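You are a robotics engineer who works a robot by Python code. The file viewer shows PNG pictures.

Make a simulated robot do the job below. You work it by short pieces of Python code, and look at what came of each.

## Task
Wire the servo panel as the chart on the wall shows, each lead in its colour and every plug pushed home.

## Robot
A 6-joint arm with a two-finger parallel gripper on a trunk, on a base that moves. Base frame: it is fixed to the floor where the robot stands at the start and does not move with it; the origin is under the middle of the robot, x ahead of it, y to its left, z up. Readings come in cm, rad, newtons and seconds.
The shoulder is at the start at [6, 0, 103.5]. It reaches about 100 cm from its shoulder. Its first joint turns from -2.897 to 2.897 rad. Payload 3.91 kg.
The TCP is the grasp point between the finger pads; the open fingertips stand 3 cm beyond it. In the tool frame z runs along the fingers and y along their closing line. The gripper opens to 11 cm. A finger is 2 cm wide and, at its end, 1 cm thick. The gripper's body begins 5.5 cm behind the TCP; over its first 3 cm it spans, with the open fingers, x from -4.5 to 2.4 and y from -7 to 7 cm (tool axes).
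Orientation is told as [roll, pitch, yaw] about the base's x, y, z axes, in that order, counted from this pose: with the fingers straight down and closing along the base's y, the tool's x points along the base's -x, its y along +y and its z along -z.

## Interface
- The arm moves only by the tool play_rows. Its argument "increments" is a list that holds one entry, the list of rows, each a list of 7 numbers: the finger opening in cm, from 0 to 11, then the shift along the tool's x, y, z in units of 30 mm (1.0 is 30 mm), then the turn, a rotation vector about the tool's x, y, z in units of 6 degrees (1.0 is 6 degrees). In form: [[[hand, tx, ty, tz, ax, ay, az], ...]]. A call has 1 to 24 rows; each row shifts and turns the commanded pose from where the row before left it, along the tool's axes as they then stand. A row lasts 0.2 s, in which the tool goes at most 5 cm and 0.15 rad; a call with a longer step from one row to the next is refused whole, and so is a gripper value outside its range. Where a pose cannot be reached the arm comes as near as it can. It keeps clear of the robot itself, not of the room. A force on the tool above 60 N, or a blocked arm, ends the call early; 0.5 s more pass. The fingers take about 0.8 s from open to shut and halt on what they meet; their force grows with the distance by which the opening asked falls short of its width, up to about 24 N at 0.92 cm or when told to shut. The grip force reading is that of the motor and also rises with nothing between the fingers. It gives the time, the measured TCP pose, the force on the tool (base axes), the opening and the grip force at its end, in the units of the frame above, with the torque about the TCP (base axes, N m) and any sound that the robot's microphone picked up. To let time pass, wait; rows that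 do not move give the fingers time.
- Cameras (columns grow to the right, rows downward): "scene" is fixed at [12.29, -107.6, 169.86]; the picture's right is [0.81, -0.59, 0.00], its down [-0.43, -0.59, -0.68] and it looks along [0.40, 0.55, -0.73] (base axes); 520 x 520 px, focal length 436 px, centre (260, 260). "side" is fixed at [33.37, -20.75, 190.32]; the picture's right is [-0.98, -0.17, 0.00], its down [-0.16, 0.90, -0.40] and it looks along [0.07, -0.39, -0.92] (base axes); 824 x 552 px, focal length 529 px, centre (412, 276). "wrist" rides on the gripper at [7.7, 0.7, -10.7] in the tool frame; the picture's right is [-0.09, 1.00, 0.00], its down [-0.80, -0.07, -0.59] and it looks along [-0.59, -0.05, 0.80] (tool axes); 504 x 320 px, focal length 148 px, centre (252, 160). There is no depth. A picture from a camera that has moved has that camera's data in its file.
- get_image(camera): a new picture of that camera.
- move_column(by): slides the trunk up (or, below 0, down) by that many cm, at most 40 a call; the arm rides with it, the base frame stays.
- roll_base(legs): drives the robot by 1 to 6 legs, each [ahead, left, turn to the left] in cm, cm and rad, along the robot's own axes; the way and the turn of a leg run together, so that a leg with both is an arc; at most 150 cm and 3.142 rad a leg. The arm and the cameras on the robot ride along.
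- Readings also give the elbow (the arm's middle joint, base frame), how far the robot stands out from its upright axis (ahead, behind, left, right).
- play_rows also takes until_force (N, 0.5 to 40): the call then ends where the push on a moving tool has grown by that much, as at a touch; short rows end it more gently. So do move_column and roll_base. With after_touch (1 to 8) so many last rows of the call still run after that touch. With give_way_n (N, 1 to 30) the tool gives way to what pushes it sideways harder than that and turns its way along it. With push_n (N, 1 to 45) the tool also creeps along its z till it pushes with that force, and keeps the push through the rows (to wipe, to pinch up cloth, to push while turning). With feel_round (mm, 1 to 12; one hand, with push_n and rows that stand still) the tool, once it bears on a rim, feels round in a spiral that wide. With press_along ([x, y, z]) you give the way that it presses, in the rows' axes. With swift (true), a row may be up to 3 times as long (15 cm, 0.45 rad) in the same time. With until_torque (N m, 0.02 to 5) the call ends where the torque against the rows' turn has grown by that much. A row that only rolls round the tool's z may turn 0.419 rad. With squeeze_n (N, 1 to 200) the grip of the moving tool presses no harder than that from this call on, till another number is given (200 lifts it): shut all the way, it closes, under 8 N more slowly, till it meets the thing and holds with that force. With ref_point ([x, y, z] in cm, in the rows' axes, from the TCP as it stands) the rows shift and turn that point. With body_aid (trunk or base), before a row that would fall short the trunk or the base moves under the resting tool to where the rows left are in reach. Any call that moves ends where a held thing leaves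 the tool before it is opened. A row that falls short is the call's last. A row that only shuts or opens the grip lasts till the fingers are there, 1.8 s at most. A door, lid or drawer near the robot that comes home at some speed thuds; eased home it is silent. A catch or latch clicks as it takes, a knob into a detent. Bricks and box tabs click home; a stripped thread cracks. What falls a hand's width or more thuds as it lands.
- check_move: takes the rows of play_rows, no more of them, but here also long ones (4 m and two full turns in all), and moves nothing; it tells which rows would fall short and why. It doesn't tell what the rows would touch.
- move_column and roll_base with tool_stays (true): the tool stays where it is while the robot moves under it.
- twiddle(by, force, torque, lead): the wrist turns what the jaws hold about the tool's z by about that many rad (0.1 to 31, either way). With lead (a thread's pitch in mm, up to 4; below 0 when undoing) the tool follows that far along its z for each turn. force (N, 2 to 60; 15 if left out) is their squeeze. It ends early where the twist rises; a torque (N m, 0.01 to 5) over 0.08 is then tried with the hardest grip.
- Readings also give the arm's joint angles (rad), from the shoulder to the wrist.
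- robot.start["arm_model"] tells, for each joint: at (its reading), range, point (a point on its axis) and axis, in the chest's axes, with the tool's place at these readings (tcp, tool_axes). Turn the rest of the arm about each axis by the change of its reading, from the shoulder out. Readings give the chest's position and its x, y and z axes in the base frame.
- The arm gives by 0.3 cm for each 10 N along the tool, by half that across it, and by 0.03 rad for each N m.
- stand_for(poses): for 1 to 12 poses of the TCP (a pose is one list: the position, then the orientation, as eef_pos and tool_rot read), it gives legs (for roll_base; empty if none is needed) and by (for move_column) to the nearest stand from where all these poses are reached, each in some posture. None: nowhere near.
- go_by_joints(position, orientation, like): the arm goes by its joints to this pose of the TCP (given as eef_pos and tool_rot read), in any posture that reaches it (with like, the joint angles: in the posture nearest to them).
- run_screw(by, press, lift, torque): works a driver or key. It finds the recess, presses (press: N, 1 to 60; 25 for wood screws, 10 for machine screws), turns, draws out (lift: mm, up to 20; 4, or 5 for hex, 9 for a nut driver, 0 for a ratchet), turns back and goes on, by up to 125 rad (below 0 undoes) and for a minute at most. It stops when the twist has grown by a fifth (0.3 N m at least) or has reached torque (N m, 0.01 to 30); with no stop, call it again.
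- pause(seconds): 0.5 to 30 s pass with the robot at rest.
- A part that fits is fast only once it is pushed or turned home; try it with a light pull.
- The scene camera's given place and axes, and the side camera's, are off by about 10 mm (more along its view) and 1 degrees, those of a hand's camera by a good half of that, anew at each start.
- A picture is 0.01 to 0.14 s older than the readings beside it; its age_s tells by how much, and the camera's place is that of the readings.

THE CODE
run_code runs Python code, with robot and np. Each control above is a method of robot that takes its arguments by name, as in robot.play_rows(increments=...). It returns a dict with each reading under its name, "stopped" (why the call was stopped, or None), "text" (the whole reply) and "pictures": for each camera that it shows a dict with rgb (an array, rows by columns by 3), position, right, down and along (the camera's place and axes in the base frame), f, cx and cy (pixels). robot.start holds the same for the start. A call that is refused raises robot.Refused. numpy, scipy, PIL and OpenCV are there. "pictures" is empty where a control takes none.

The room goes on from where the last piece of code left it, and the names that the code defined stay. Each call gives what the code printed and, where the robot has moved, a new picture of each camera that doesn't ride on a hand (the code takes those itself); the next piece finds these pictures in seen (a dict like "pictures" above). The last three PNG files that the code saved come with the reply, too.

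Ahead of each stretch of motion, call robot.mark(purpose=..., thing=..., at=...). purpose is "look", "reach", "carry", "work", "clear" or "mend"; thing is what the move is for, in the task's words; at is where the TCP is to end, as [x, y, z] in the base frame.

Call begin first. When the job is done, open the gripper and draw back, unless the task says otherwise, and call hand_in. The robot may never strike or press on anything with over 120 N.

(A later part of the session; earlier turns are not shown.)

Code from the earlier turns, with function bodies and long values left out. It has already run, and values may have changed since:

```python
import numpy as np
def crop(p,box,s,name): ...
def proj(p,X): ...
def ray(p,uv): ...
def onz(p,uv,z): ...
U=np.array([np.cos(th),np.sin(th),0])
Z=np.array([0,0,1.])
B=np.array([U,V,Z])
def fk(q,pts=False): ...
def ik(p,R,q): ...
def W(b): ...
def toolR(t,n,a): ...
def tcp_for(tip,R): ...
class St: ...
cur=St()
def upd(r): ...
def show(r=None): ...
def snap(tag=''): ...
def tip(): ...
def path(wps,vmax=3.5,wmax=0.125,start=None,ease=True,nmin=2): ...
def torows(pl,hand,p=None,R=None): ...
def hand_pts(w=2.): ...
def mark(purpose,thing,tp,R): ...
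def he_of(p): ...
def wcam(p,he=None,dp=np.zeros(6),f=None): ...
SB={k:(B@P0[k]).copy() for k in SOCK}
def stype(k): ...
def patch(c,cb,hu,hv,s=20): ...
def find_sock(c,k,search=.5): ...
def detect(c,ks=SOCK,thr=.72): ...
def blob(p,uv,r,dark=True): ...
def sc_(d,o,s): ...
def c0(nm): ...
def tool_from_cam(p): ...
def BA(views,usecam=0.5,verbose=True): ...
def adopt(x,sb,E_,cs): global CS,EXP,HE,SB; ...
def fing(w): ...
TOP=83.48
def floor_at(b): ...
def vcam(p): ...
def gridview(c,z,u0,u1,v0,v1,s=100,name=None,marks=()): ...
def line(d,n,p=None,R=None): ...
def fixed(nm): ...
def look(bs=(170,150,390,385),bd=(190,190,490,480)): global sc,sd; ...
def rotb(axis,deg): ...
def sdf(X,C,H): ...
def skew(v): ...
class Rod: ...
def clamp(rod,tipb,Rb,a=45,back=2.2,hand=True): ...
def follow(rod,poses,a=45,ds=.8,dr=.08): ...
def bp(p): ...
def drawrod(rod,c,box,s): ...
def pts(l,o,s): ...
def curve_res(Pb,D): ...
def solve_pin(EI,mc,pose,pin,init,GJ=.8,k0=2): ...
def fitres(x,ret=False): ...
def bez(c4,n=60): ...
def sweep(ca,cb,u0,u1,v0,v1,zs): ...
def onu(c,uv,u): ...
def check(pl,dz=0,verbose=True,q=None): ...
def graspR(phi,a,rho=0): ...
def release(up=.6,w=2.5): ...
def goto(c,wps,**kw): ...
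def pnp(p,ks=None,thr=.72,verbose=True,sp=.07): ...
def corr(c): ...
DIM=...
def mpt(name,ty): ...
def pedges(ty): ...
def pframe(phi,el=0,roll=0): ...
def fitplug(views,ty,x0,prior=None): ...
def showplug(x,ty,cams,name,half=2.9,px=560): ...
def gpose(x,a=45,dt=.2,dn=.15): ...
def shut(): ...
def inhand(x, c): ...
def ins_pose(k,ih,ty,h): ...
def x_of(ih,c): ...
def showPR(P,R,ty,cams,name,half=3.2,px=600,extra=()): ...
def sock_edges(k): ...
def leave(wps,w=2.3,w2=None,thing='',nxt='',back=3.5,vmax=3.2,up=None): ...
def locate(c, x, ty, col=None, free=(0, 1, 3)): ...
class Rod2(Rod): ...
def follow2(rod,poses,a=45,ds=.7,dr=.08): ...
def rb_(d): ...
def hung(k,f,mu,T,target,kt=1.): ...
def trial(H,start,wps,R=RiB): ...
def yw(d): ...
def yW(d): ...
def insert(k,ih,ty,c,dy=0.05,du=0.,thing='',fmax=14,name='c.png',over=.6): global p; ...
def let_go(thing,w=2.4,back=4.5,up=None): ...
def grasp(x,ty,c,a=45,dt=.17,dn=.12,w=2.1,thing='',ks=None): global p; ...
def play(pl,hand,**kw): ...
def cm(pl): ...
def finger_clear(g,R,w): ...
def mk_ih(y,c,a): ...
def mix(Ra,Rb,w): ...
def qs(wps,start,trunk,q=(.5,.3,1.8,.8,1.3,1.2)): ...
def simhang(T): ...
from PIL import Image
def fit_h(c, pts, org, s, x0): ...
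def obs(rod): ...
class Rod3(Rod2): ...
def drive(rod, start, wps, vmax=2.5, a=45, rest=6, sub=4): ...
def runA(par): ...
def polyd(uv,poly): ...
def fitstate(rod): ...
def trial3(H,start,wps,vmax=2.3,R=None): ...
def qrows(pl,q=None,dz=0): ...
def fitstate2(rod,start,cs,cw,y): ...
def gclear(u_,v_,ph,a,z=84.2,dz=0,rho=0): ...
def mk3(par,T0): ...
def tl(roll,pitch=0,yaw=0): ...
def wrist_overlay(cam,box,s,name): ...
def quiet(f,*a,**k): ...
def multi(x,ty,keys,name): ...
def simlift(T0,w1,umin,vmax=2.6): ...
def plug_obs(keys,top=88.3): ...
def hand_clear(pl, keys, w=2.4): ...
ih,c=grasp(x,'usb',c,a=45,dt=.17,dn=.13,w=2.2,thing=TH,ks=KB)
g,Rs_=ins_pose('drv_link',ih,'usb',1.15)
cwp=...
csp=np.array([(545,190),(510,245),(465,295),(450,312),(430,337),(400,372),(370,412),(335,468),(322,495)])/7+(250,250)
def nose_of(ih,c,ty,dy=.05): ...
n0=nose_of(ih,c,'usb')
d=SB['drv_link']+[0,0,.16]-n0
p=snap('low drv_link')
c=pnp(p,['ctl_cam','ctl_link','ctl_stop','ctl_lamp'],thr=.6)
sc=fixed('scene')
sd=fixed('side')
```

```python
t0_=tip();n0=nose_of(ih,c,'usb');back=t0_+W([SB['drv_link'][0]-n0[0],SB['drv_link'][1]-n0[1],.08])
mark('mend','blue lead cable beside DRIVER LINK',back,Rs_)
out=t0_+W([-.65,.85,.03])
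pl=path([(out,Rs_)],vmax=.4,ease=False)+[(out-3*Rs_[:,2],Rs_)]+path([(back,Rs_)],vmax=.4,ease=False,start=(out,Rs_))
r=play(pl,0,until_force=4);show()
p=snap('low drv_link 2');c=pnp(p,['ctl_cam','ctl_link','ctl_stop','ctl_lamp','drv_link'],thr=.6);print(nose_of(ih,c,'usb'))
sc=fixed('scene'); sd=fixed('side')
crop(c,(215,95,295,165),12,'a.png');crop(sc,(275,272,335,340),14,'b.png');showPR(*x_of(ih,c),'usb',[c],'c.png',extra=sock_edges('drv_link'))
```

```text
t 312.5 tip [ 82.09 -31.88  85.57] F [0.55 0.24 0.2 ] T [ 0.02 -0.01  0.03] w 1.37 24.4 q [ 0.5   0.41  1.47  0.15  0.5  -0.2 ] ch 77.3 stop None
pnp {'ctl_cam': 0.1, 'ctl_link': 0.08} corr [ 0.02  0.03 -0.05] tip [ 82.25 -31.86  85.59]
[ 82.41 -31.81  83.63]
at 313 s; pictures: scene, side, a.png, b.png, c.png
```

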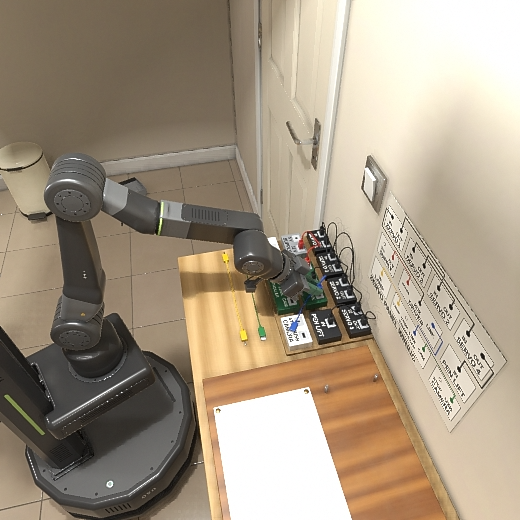

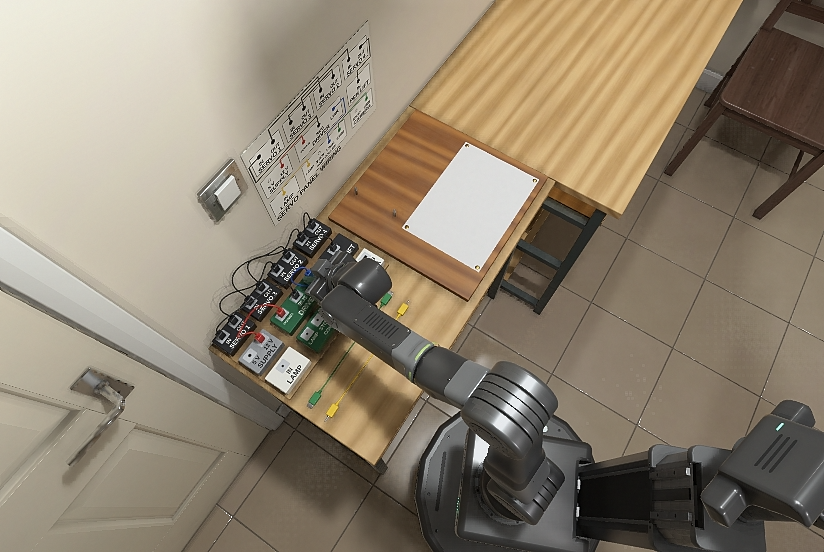

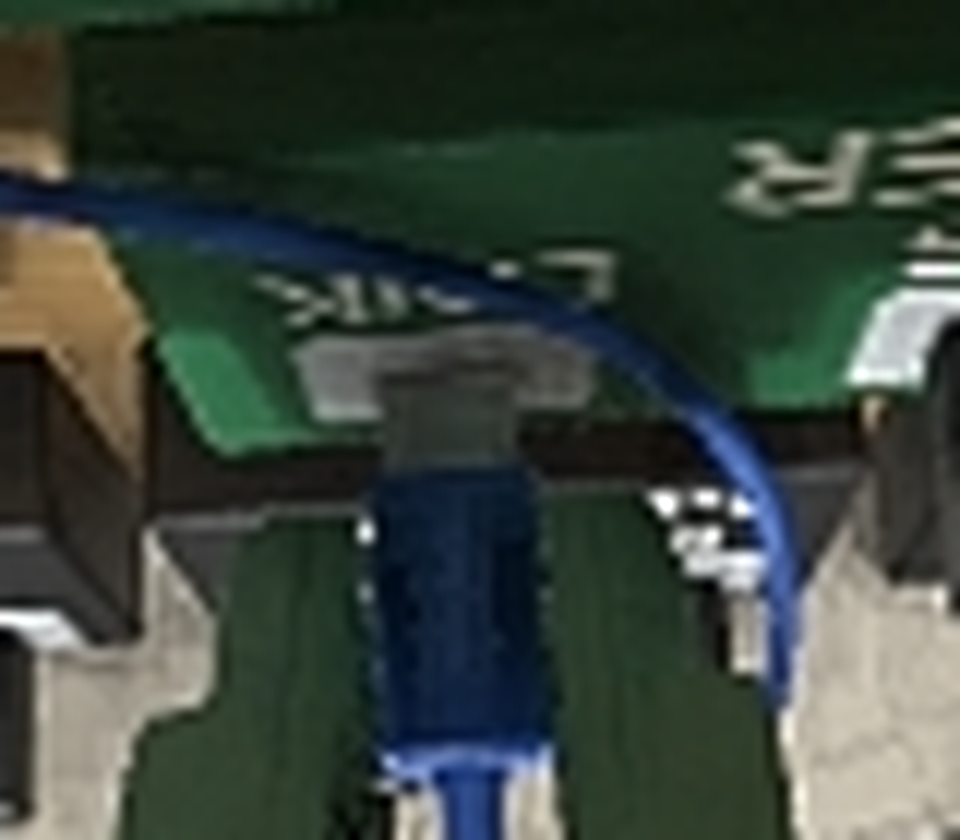

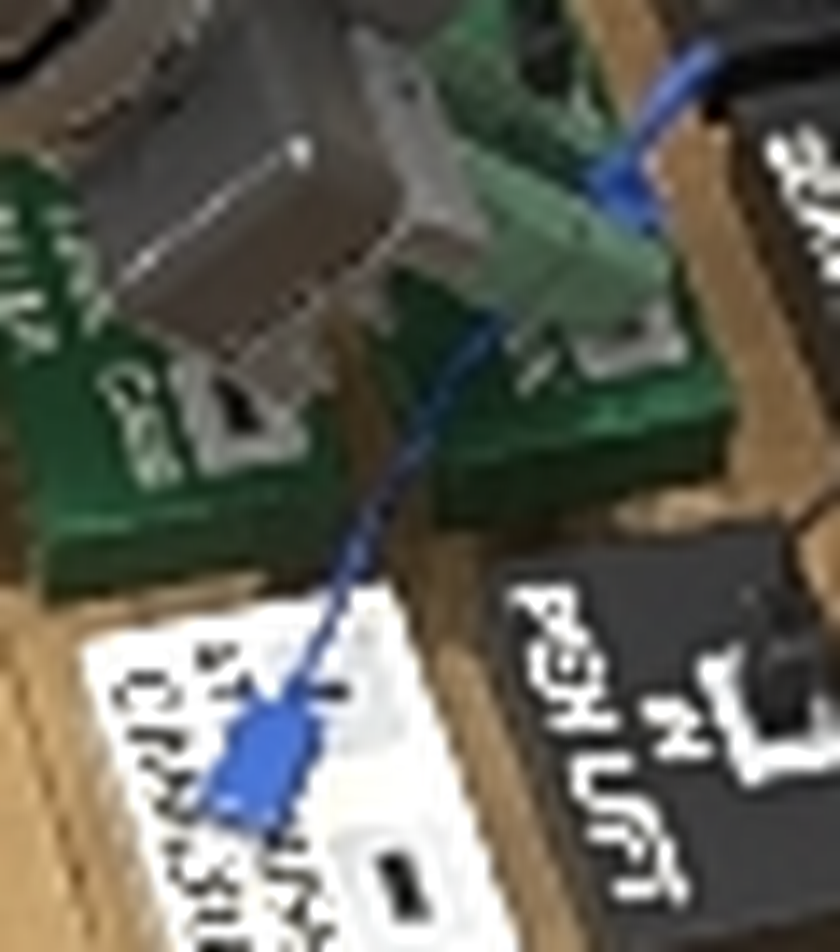

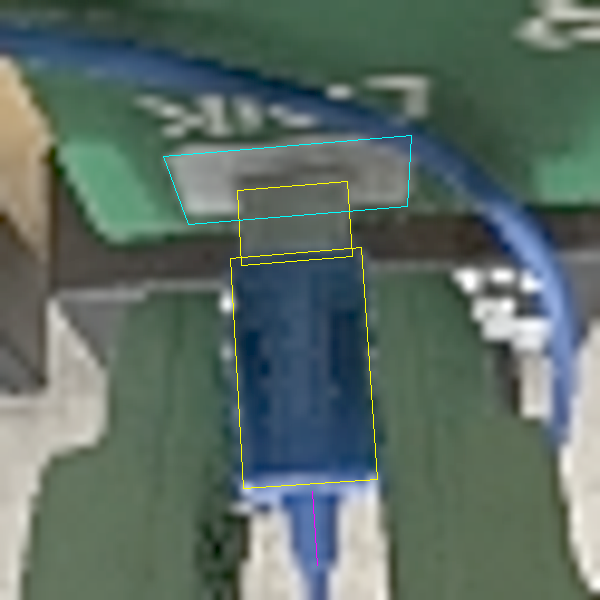

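```python
n0=nose_of(ih,c,'usb');d=SB['drv_link']-n0;h=-d[2];z0=(B@tip())[2];print(d)
mark('work','blue lead plug into DRIVER LINK',tip()+W(d)-Z*.85,Rs_)
t1=tip()+W([d[0],d[1],-.08]);pl=[(t1-3*Rs_[:,2],Rs_)];rest=h-.08+.85+.55
pl+=line(-Z*rest,int(np.ceil(rest/.18)),pl[-1][0],Rs_)
r=play(pl,0,until_force=15);show();print('depth',round(z0-(B@tip())[2]-h,2),r.get('heard'))
p=snap('ins drv_link');crop(p,(205,90,300,180),8,'c.png');Image.fromarray(p['rgb']).resize((1512,960),Image.LANCZOS).save('b.png')
```

```text
[ 0.06 -0.01 -0.16]
t 314.7 tip [ 82.26 -31.76  84.54] F [ 1.38 -0.17 10.9 ] T [-0.01 -0.28 -0.04] w 1.37 23.9 q [ 0.5   0.42  1.5   0.14  0.43 -0.19] ch 77.3 stop None
depth 0.87 snap
at 315 s; pictures: scene, side, c.png, b.png
```

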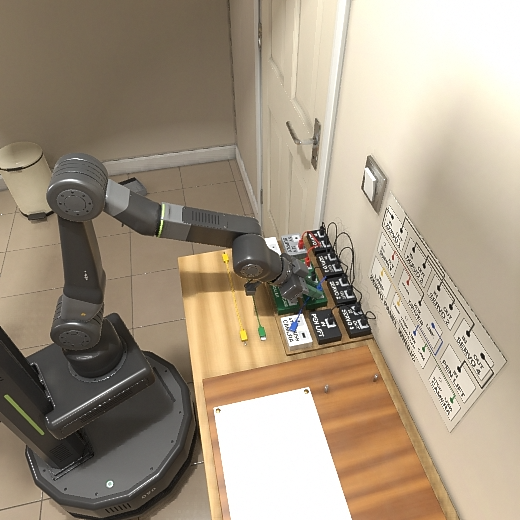

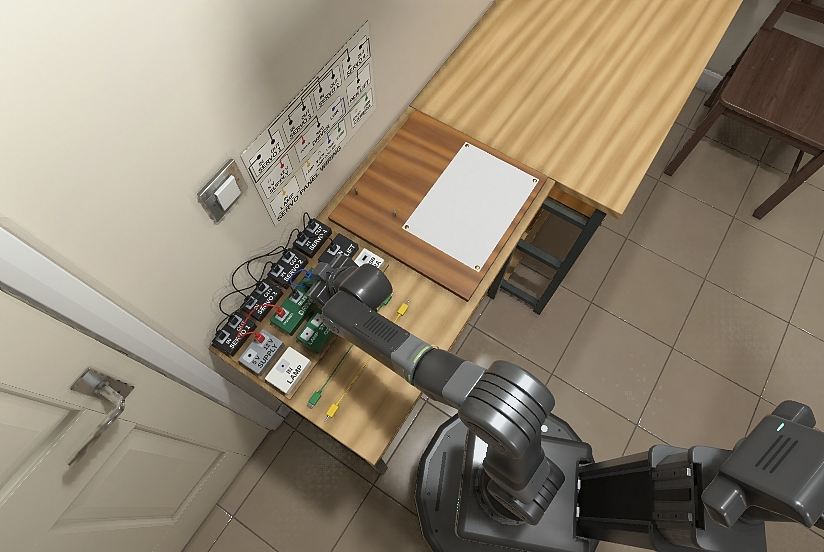

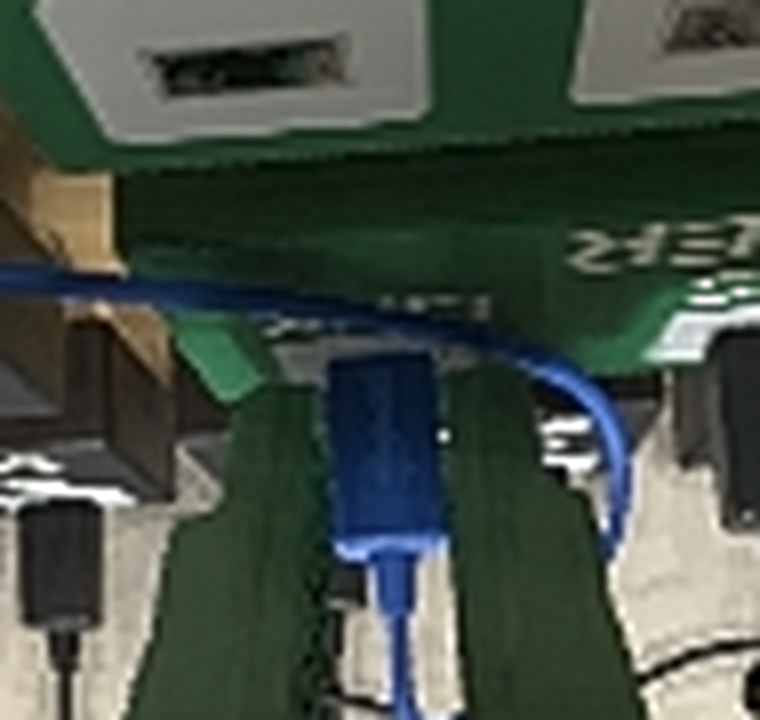

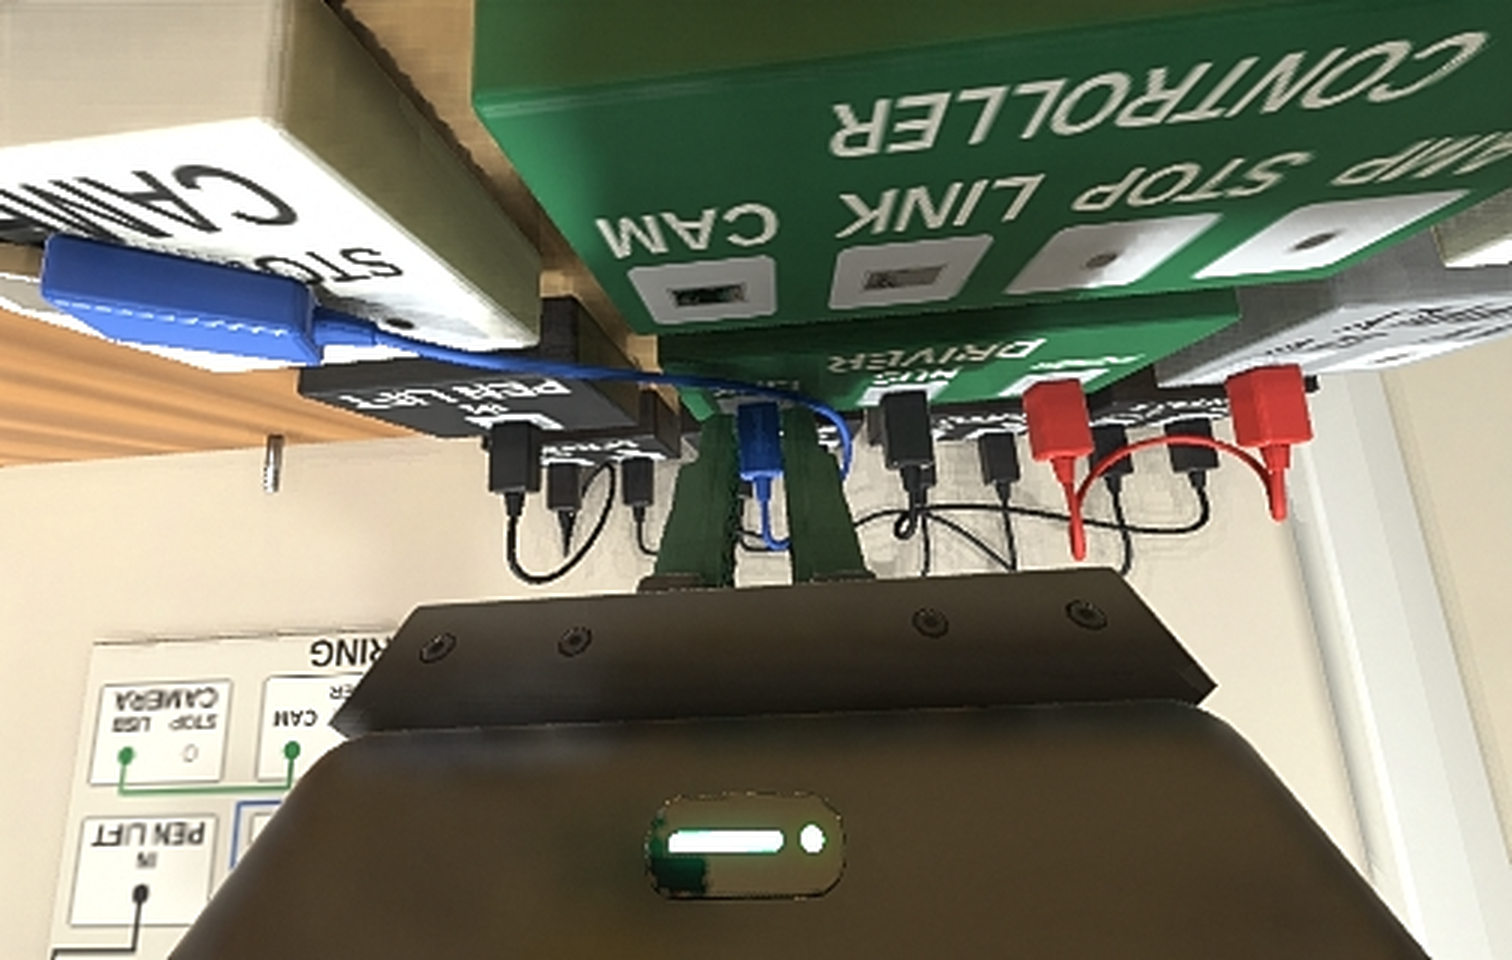

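```python
sc=fixed('scene'); sd=fixed('side')
b0=B@onz(sc,(275+265/14,272+755/14),TOP+1.0);print(b0)
x=np.array([b0[0],b0[1],TOP+.5,-54,0,0]);x=locate(sc,x,'usb',col=(-1,0,1));c=pnp(p,['ctl_cam','ctl_link','ctl_stop'],thr=.6);showplug(x,'usb',[sc,c],'a.png')
t1=tip()-3.5*cur.R[:,2]+Z*.8
for a,dph in ((45,0),(42,-4),(40,-6)):
    xg=x.copy();xg[3]+=dph
    g,Rr=gpose(xg,a,.17,.14); hov=g+Z*1.6-pframe(*xg[3:])[:,0]*.3
    wps=[(W([76.3,-35,90.5]),mix(cur.R,Rr,.5)),(hov+W([.3,1.0,2.2]),mix(cur.R,Rr,.92)),(hov,Rr)]
    pl=path([(t1,cur.R)]+wps,vmax=3.2);print(a,dph);i0=check(pl);print('  ',cm(pl),hand_clear(pl[3:]+[(g-3*Rr[:,2],Rr)],['drv_bus','pen_in','drv_link']))
    Rs_=toolR(-Z,-U,a);qs([(g+Z*2.4,mix(Rr,Rs_,.1)),(W([73.5,-35,90]),mix(Rr,Rs_,.55)),(W([74.6,-29.8,89]),mix(Rr,Rs_,.95)),(W([75.1,-28.6,86.7]),Rs_),(W([75.1,-28.6,84.5]),Rs_)],(g,Rr),cur.ch[2],q=i0['q'])
```

```text
[ 73.52 -40.21  84.48]
located [ 73.47 -40.29  83.98 -52.47   0.     0.  ] 37.5
pnp {'ctl_cam': 0.13, 'ctl_link': 0.14} corr [-0.05  0.07  0.01] tip [ 82.29 -31.76  84.61]
45 0
{'n': 18.0, 'wall': 4.1, 'switch': 4.3, 'floor': 5.1, 'lim': 0.15, 'j6': (0.45, 1.85), 'dq': 0.15, 'err': 0.0} qend [ 0.41  0.8   0.97 -0.63  1.85 -0.95]
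   every row is in reach 1.31
trunk 77.27 J2min 0.22 J4max 1.71 J6 0.38 1.81 dq 0.16 end [ 0.43  0.26  1.71  0.04  0.38 -0.05]
42 -4
{'n': 17.0, 'wall': 5.6, 'switch': 5.4, 'floor': 5.5, 'lim': 0.22, 'j6': (0.45, 1.78), 'dq': 0.16, 'err': 0.0} qend [ 0.41  0.76  1.02 -0.61  1.78 -0.99]
   every row is in reach 1.82
trunk 77.27 J2min 0.21 J4max 1.75 J6 0.30 1.74 dq 0.17 end [ 0.43  0.26  1.75  0.05  0.3  -0.06]
40 -6
{'n': 17.0, 'wall': 6.4, 'switch': 5.9, 'floor': 5.9, 'lim': 0.26, 'j6': (0.45, 1.75), 'dq': 0.15, 'err': 0.0} qend [ 0.42  0.74  1.04 -0.59  1.74 -1.02]
   every row is in reach 2.23
trunk 77.27 J2min 0.20 J4max 1.77 J6 0.25 1.70 dq 0.17 end [ 0.43  0.25  1.77  0.06  0.25 -0.07]
at 315 s; pictures: scene, side, a.png
```

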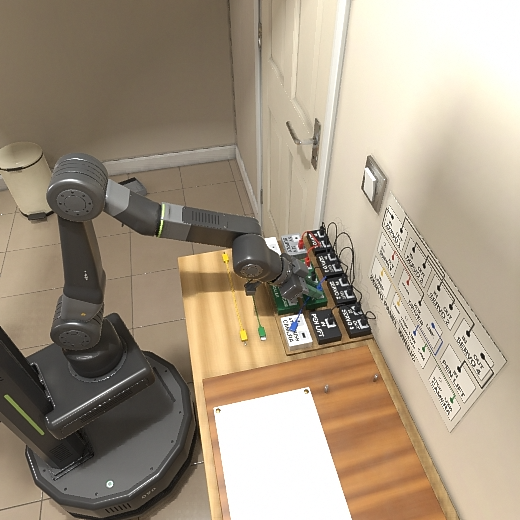

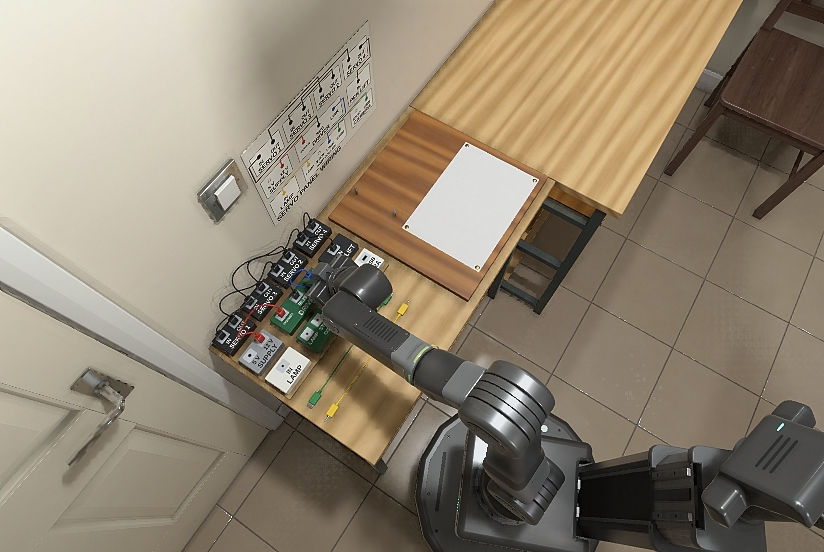

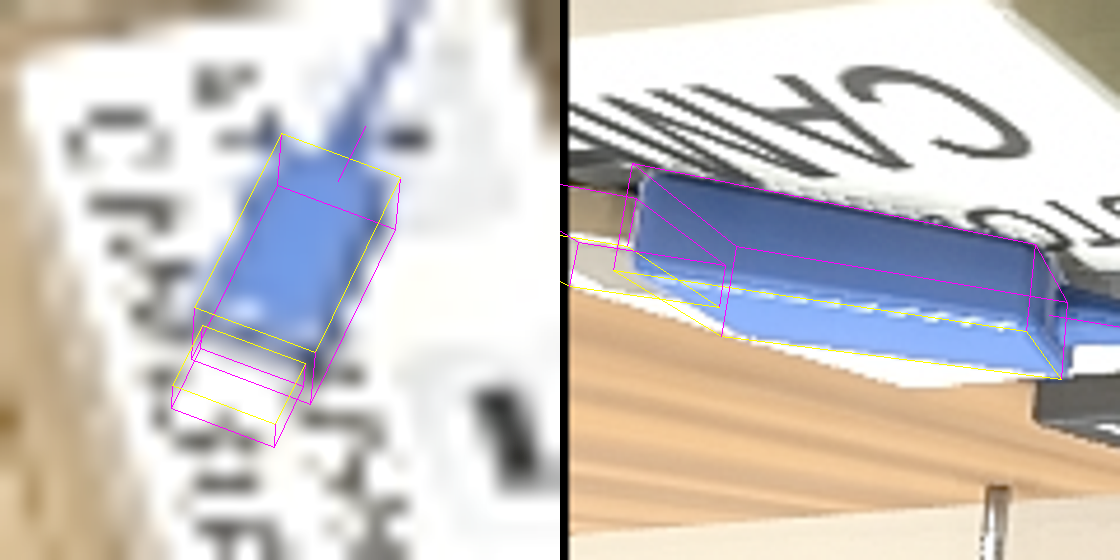

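```python
xg=x.copy();xg[3]-=3
g,Rr=gpose(xg,43,.17,.14); hov=g+Z*1.6-pframe(*xg[3:])[:,0]*.3
wps=[(W([76.3,-35,90.5]),mix(cur.R,Rr,.5)),(hov+W([.3,1.0,2.2]),mix(cur.R,Rr,.92)),(hov,Rr)]
r=leave(wps,w=2.1,w2=2.3,thing='blue lead plug in DRIVER LINK',nxt='free plug of the blue lead, for CONTROLLER LINK')
KD=['cam_usb','ctl_cam']
p=snap('hov blue a'); c=pnp(p,KD)
Image.fromarray(p['rgb']).resize((1512,960),Image.LANCZOS).save('b.png')
sd=fixed('side');sc=fixed('scene')
x=locate(c,x,'usb',col=(-1,0,1)); showplug(x,'usb',[c,sc],'a.png')
```

```text
{'n': 20.0, 'wall': 5.2, 'switch': 5.1, 'floor': 5.4, 'lim': 0.21, 'j6': (0.44, 1.8), 'dq': 0.16, 'err': 0.0} qend [ 0.41  0.77  1.01 -0.62  1.8  -0.98]
t 320.0 tip [ 73.71 -39.98  85.71] F [-0.05 -0.13 -0.6 ] T [-0.02  0.    0.01] w 2.32 0.1 q [ 0.41  0.77  1.02 -0.62  1.8  -0.98] ch 77.4 stop None
located [ 73.6  -40.19  83.98 -54.27   0.     0.  ] 61.9
at 320 s; pictures: scene, side, b.png, a.png
```

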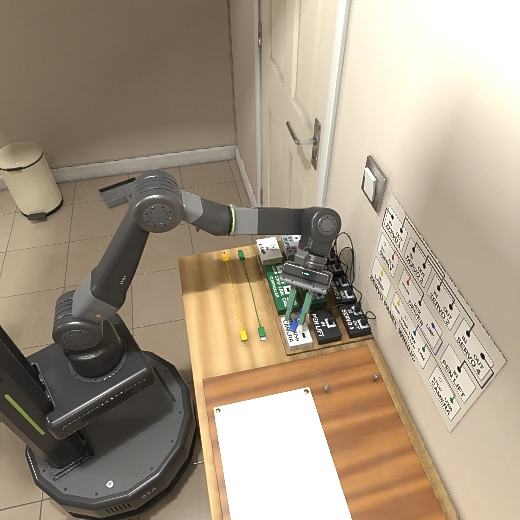

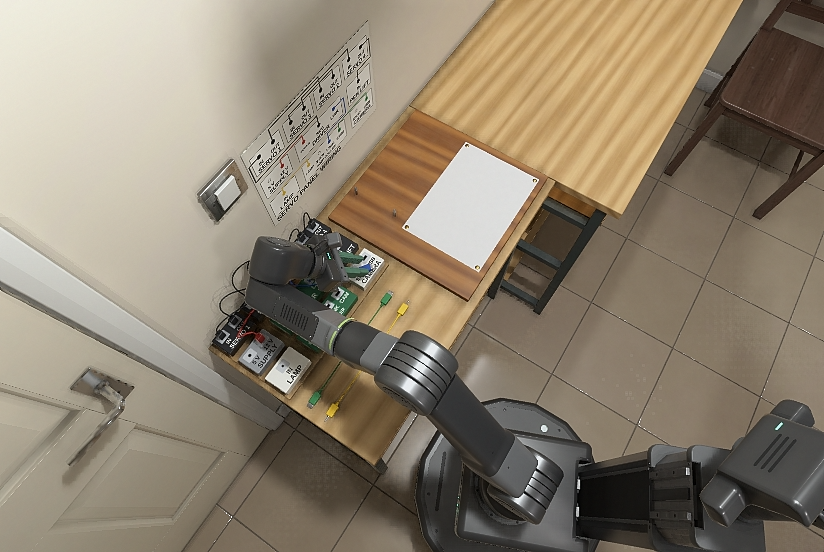

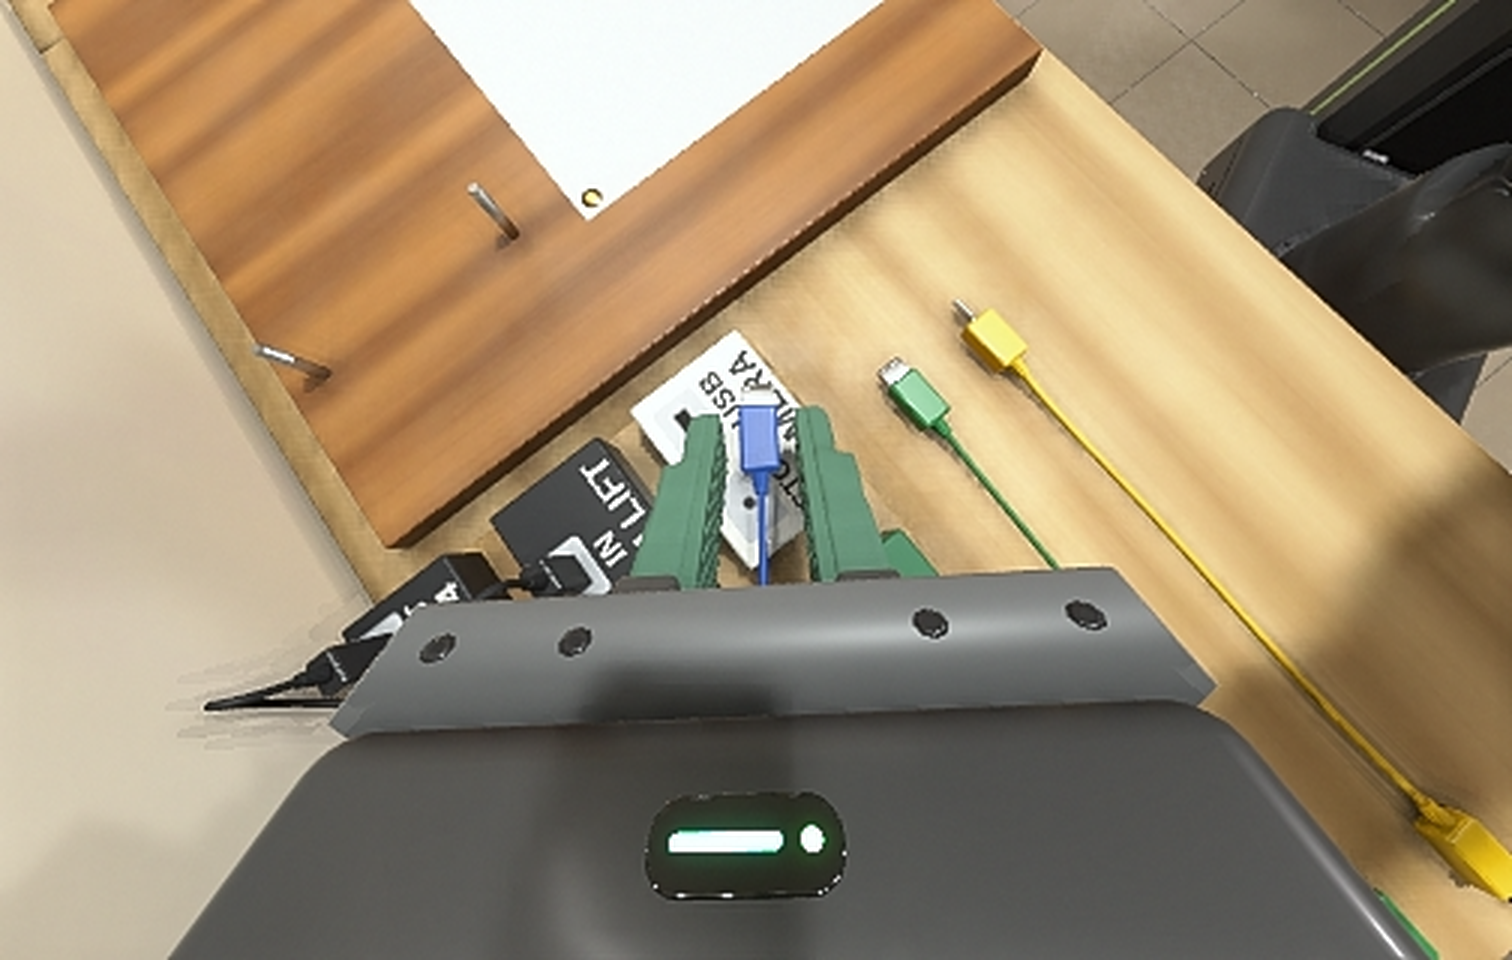

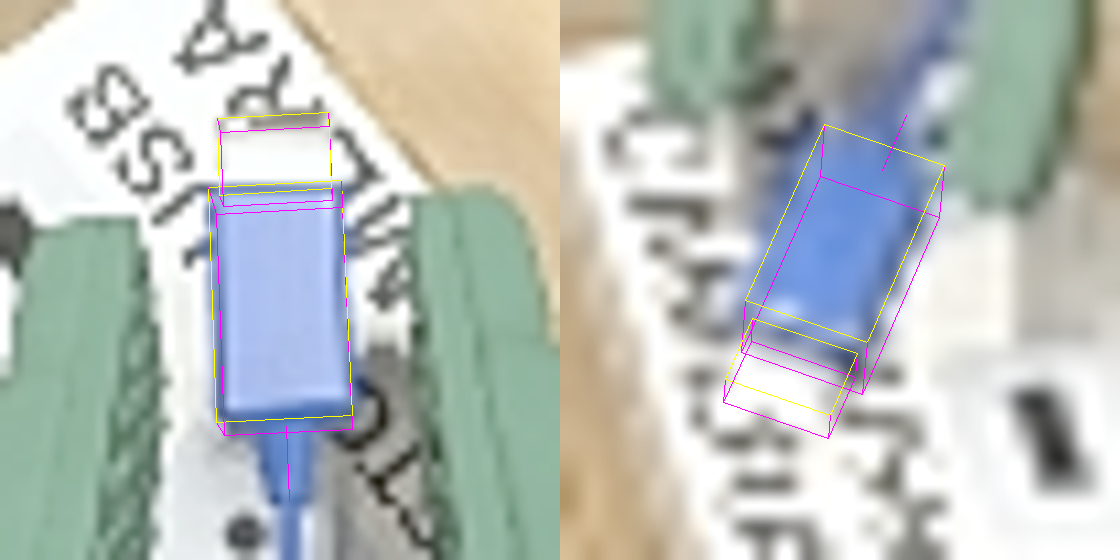

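```python
import inspect
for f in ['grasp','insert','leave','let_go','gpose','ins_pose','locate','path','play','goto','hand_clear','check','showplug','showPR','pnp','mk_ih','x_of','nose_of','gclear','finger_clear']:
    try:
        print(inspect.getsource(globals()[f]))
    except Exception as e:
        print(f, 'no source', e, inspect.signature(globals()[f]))
print(x, tip(), B@tip())
p=snap('blue2')
showplug(x,'usb',[c],'a.png')
```

```text
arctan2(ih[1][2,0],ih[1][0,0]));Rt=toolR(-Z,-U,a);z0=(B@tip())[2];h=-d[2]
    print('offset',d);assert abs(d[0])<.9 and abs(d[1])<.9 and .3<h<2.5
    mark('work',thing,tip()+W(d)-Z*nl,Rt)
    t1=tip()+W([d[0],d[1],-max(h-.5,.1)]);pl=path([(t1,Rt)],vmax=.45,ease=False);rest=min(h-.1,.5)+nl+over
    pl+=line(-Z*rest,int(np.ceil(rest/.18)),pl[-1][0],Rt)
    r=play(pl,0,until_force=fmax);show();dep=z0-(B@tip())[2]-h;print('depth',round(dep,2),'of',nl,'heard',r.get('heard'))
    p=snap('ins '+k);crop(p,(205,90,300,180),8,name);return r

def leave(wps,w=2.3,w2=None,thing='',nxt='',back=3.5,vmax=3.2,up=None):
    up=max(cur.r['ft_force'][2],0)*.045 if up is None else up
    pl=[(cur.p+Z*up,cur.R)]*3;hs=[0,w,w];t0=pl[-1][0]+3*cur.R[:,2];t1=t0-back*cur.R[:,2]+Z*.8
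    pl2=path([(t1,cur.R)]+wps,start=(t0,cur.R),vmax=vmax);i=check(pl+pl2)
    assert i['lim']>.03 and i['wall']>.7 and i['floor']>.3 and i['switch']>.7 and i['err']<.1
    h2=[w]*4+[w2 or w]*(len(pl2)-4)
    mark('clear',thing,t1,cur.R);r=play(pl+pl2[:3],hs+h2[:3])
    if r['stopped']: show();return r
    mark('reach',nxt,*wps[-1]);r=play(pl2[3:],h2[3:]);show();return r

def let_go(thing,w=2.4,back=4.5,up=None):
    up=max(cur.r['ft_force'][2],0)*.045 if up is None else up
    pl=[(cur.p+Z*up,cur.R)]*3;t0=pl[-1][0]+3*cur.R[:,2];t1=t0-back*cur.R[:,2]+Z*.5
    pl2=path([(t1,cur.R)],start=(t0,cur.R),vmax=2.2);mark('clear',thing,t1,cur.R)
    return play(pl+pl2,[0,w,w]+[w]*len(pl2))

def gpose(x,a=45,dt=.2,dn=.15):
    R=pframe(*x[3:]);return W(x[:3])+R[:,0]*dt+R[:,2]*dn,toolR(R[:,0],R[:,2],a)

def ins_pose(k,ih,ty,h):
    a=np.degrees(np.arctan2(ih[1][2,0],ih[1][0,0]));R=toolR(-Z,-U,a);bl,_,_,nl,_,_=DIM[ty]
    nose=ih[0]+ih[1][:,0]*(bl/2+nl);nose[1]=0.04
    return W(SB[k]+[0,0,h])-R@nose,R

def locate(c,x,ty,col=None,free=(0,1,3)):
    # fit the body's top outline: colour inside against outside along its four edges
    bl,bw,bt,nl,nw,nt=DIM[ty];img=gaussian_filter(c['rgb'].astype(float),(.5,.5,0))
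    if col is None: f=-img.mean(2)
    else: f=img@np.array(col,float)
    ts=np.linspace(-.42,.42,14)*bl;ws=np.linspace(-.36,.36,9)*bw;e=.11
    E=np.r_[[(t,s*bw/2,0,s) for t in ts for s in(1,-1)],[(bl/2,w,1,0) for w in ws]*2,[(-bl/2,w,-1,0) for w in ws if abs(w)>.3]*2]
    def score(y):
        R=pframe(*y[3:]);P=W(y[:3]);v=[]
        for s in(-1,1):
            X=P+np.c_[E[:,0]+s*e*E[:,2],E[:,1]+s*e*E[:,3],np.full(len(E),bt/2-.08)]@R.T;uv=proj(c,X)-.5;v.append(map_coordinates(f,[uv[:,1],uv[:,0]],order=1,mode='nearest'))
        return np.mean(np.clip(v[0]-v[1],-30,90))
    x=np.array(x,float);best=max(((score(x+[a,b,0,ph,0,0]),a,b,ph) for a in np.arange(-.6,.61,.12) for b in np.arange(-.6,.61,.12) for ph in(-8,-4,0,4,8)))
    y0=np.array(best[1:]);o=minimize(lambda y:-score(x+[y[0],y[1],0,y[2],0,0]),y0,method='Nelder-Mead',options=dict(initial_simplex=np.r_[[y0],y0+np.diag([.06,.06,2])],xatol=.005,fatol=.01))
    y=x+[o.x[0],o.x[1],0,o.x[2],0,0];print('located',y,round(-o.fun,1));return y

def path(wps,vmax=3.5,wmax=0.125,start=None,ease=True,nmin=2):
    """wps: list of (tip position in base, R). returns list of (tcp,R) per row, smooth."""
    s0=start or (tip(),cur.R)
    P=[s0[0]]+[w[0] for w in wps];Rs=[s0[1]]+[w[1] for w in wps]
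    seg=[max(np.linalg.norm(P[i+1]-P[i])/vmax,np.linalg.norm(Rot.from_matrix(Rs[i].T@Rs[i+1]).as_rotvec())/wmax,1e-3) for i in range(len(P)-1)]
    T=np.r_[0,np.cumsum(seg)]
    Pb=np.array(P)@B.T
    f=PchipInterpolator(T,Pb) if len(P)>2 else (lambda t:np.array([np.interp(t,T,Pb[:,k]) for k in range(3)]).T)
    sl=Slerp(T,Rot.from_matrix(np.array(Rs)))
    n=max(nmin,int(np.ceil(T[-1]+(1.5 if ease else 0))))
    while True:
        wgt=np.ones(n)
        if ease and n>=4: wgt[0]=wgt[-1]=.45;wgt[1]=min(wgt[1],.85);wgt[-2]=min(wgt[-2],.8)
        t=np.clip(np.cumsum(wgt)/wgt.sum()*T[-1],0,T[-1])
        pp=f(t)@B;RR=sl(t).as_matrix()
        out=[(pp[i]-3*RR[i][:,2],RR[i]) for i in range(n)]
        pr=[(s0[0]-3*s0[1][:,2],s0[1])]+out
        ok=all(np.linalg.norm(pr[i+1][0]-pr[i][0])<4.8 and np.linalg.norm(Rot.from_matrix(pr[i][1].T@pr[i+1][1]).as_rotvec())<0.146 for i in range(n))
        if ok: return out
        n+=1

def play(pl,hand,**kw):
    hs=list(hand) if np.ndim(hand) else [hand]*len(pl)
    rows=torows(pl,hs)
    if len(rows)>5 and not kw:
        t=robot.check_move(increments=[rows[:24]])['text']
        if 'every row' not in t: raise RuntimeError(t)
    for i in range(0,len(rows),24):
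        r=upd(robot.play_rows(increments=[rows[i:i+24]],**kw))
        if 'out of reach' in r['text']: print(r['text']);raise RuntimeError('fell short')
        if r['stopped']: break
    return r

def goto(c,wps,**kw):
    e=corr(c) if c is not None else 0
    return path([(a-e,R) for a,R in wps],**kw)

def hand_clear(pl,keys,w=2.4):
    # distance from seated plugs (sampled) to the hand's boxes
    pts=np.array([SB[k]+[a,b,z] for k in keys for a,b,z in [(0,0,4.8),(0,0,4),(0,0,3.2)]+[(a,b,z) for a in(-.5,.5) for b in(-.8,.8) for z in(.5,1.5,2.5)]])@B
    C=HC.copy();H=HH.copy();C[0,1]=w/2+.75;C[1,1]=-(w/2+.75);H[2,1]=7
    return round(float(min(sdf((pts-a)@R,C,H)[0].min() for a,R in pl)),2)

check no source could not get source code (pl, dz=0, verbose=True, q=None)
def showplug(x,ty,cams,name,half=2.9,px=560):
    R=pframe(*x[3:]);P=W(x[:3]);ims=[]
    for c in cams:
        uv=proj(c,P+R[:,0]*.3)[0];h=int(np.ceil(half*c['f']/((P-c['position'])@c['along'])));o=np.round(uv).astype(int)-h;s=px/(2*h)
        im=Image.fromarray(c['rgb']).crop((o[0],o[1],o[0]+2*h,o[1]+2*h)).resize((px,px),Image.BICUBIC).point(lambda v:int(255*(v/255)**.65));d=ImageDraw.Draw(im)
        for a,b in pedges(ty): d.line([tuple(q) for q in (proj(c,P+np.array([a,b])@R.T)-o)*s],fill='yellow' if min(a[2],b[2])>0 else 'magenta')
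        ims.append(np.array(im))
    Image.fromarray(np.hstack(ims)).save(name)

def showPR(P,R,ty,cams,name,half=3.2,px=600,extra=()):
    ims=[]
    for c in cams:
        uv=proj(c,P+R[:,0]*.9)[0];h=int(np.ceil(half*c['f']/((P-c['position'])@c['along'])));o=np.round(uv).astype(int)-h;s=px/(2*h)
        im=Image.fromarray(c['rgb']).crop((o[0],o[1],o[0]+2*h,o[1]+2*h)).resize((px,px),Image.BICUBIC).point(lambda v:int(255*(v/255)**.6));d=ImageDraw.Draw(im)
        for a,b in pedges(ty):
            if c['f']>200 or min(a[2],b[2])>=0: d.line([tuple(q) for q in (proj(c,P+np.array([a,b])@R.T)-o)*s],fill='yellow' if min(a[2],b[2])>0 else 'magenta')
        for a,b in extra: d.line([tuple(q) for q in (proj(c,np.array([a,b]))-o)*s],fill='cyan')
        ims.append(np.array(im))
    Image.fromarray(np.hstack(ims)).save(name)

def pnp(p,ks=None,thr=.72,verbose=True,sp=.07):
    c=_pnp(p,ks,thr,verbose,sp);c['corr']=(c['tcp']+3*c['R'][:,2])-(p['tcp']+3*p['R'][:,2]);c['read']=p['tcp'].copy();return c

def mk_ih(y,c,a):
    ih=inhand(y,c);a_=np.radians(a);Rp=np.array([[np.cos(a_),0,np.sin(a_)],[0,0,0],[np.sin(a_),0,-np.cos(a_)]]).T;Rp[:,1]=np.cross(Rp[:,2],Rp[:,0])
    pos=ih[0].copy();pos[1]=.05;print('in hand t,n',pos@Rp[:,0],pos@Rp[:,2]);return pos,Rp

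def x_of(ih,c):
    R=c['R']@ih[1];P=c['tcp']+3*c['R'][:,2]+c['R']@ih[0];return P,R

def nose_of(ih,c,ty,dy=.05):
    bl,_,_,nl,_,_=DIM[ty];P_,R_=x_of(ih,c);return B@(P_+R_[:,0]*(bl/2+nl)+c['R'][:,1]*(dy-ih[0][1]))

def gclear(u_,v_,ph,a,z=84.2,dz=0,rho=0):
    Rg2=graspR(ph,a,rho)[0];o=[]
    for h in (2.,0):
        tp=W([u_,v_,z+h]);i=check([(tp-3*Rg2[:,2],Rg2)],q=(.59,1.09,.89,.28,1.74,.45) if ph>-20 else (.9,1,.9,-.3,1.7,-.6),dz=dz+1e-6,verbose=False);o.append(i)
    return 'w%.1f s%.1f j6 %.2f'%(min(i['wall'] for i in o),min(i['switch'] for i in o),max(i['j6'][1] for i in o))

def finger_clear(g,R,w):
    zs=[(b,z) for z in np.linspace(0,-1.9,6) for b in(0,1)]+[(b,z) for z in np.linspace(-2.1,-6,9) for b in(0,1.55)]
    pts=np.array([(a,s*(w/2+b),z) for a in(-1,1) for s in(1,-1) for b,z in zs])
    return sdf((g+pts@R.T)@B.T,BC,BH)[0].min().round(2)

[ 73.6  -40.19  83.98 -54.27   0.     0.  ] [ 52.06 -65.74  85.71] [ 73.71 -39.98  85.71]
at 320 s; pictures: a.png
```

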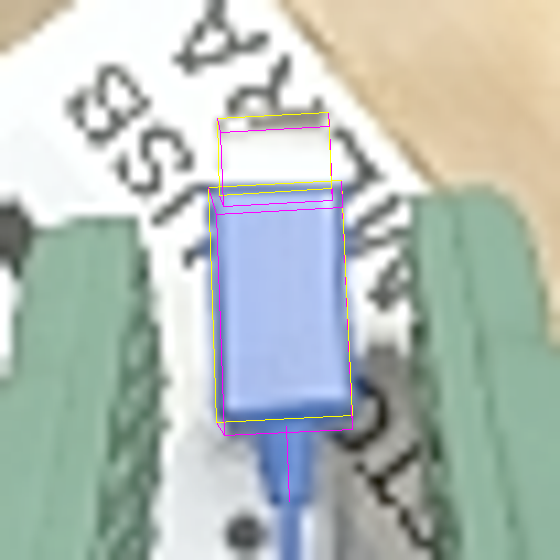

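```python
s=inspect.getsource(insert);print(s[:400])
print(DIM)
Image.fromarray(p['rgb']).resize((1008,640),Image.BICUBIC).save('b.png')
```

```text
    mark('work',thing,tip
{'rj': (2.5, 1.4, 1.0, 1.2, 1.17, 0.8), 'usb': (2.5, 1.4, 1.0, 0.85, 1.2, 0.45), 'dc': (2.5, 1.4, 1.0, 0.9, 0.55, 0.55), 'jack': (2.5, 1.4, 1.0, 1.35, 0.35, 0.35)}
at 320 s; pictures: b.png
```

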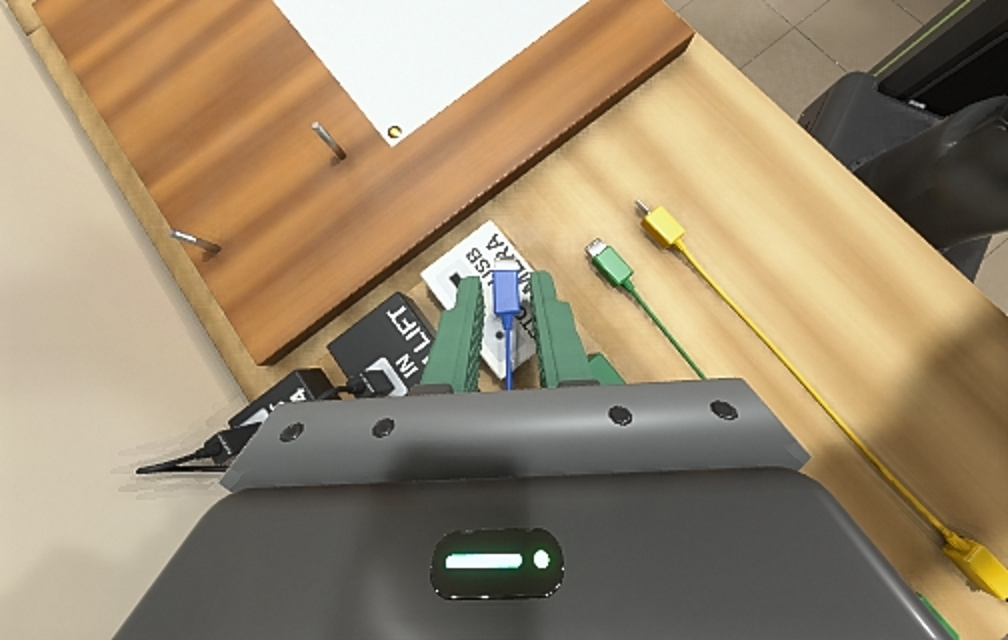

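```python
ih,c=grasp(x,'usb',c,a=43,dt=.17,dn=.14,w=2.3,thing='blue lead, free plug',ks=['cam_usb','ctl_cam'])
if ih is not None:
    showPR(*x_of(ih,c),'usb',[c],'a.png')
    print(c['corr'])
```

```text
{'n': 3.0, 'wall': 4.9, 'switch': 5.9, 'floor': 3.8, 'lim': 0.21, 'j6': (1.77, 1.79), 'dq': 0.01, 'err': 0.0} qend [ 0.42  0.78  1.03 -0.61  1.77 -0.95]
t 321.8 tip [ 73.65 -40.57  84.03] F [-0.55  0.53 -0.1 ] T [0.01 0.01 0.03] w 1.4 24.1 q [ 0.42  0.78  1.03 -0.61  1.77 -0.94] ch 77.4 stop None
pnp {'cam_usb': 0.14} corr [ 0.01 -0.28  0.03] tip [ 73.61 -40.78  84.03]
in hand t,n -0.4735596909413021 -0.051885792036523354
[-0.12 -0.18  0.  ]
at 322 s; pictures: scene, side, a.png
```

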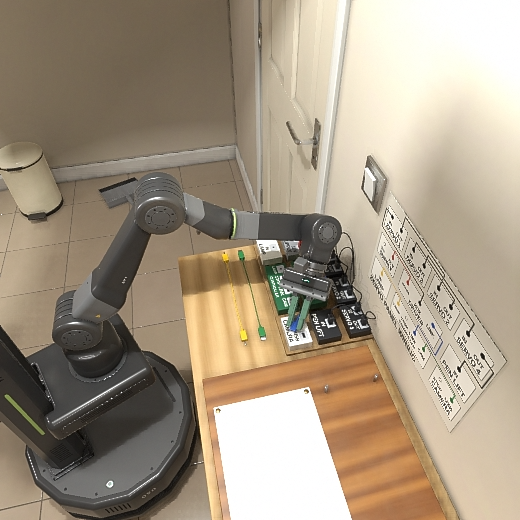

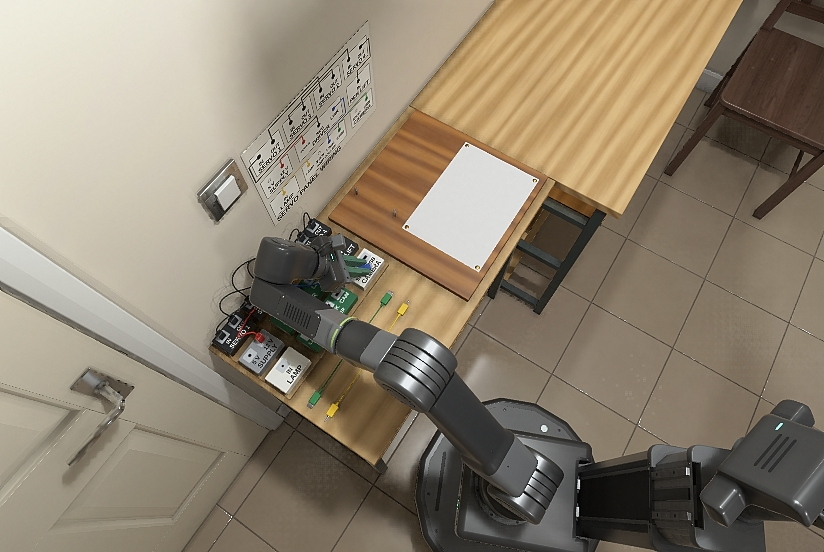

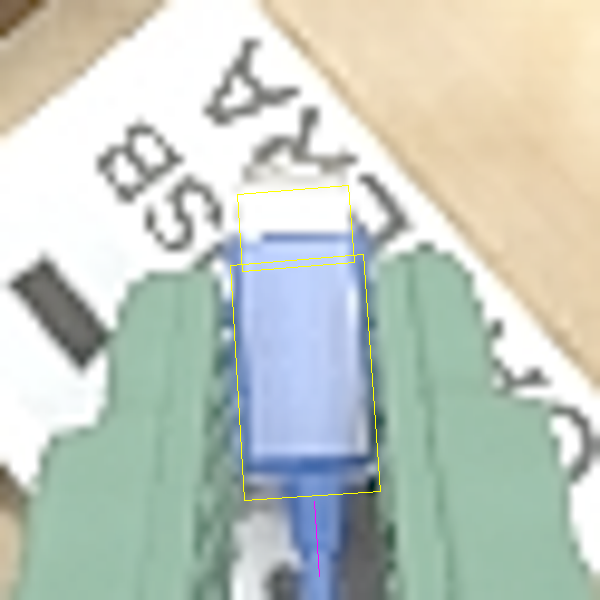

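```python
y=locate(c,x+np.array([0,-.28,0,0,0,0]),'usb',col=(-1,0,1))
ih=mk_ih(y,c,43)
showPR(*x_of(ih,c),'usb',[c],'a.png')
g,Rs_=ins_pose('ctl_link',ih,'usb',1.15)
R0=cur.R
wps=[(tip()+Z*2.4,mix(R0,Rs_,.1)),(W([73.5,-35,90]),mix(R0,Rs_,.55)),(W([74.6,-29.8,89]),mix(R0,Rs_,.95)),(g,Rs_)]
pl=path(wps,vmax=2.5);print(len(pl),B@g);check(pl)
seated=['drv_bus','s1_in','s1_out','s2_in','s2_out','s3_in','s3_out','s4_in','s4_out','pen_in','sup_12','drv_pow','drv_link']
print(hand_clear(pl,seated,1.4),{k:SB[k] for k in seated})
```

```text
located [ 73.7  -40.61  83.98 -52.31   0.     0.  ] 52.5
in hand t,n -0.19458391671050185 -0.05251506001407408
17 [ 75.23 -28.66  86.53]
{'n': 17.0, 'wall': 5.4, 'switch': 5.7, 'floor': 4.8, 'lim': 0.24, 'j6': (0.39, 1.77), 'dq': 0.15, 'err': 0.0} qend [ 0.43  0.23  1.7   0.05  0.39 -0.06]
2.7 {'drv_bus': array([ 82.48, -26.81,  83.48]), 's1_in': array([ 90.  , -11.05,  83.48]), 's1_out': array([ 89.99, -15.04,  83.48]), 's2_in': array([ 89.98, -29.43,  83.48]), 's2_out': array([ 89.98, -33.42,  83.48]), 's3_in': array([ 89.99, -20.23,  83.48]), 's3_out': array([ 89.99, -24.22,  83.48]), 's4_in': array([ 89.98, -38.61,  83.48]), 's4_out': array([ 89.98, -42.61,  83.48]), 'pen_in': array([ 82.47, -40.61,  83.48]), 'sup_12': array([ 82.49, -15.02,  83.48]), 'drv_pow': array([ 82.48, -21.81,  83.48]), 'drv_link': array([ 82.48, -31.81,  83.48])}
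at 322 s; pictures: a.png
```

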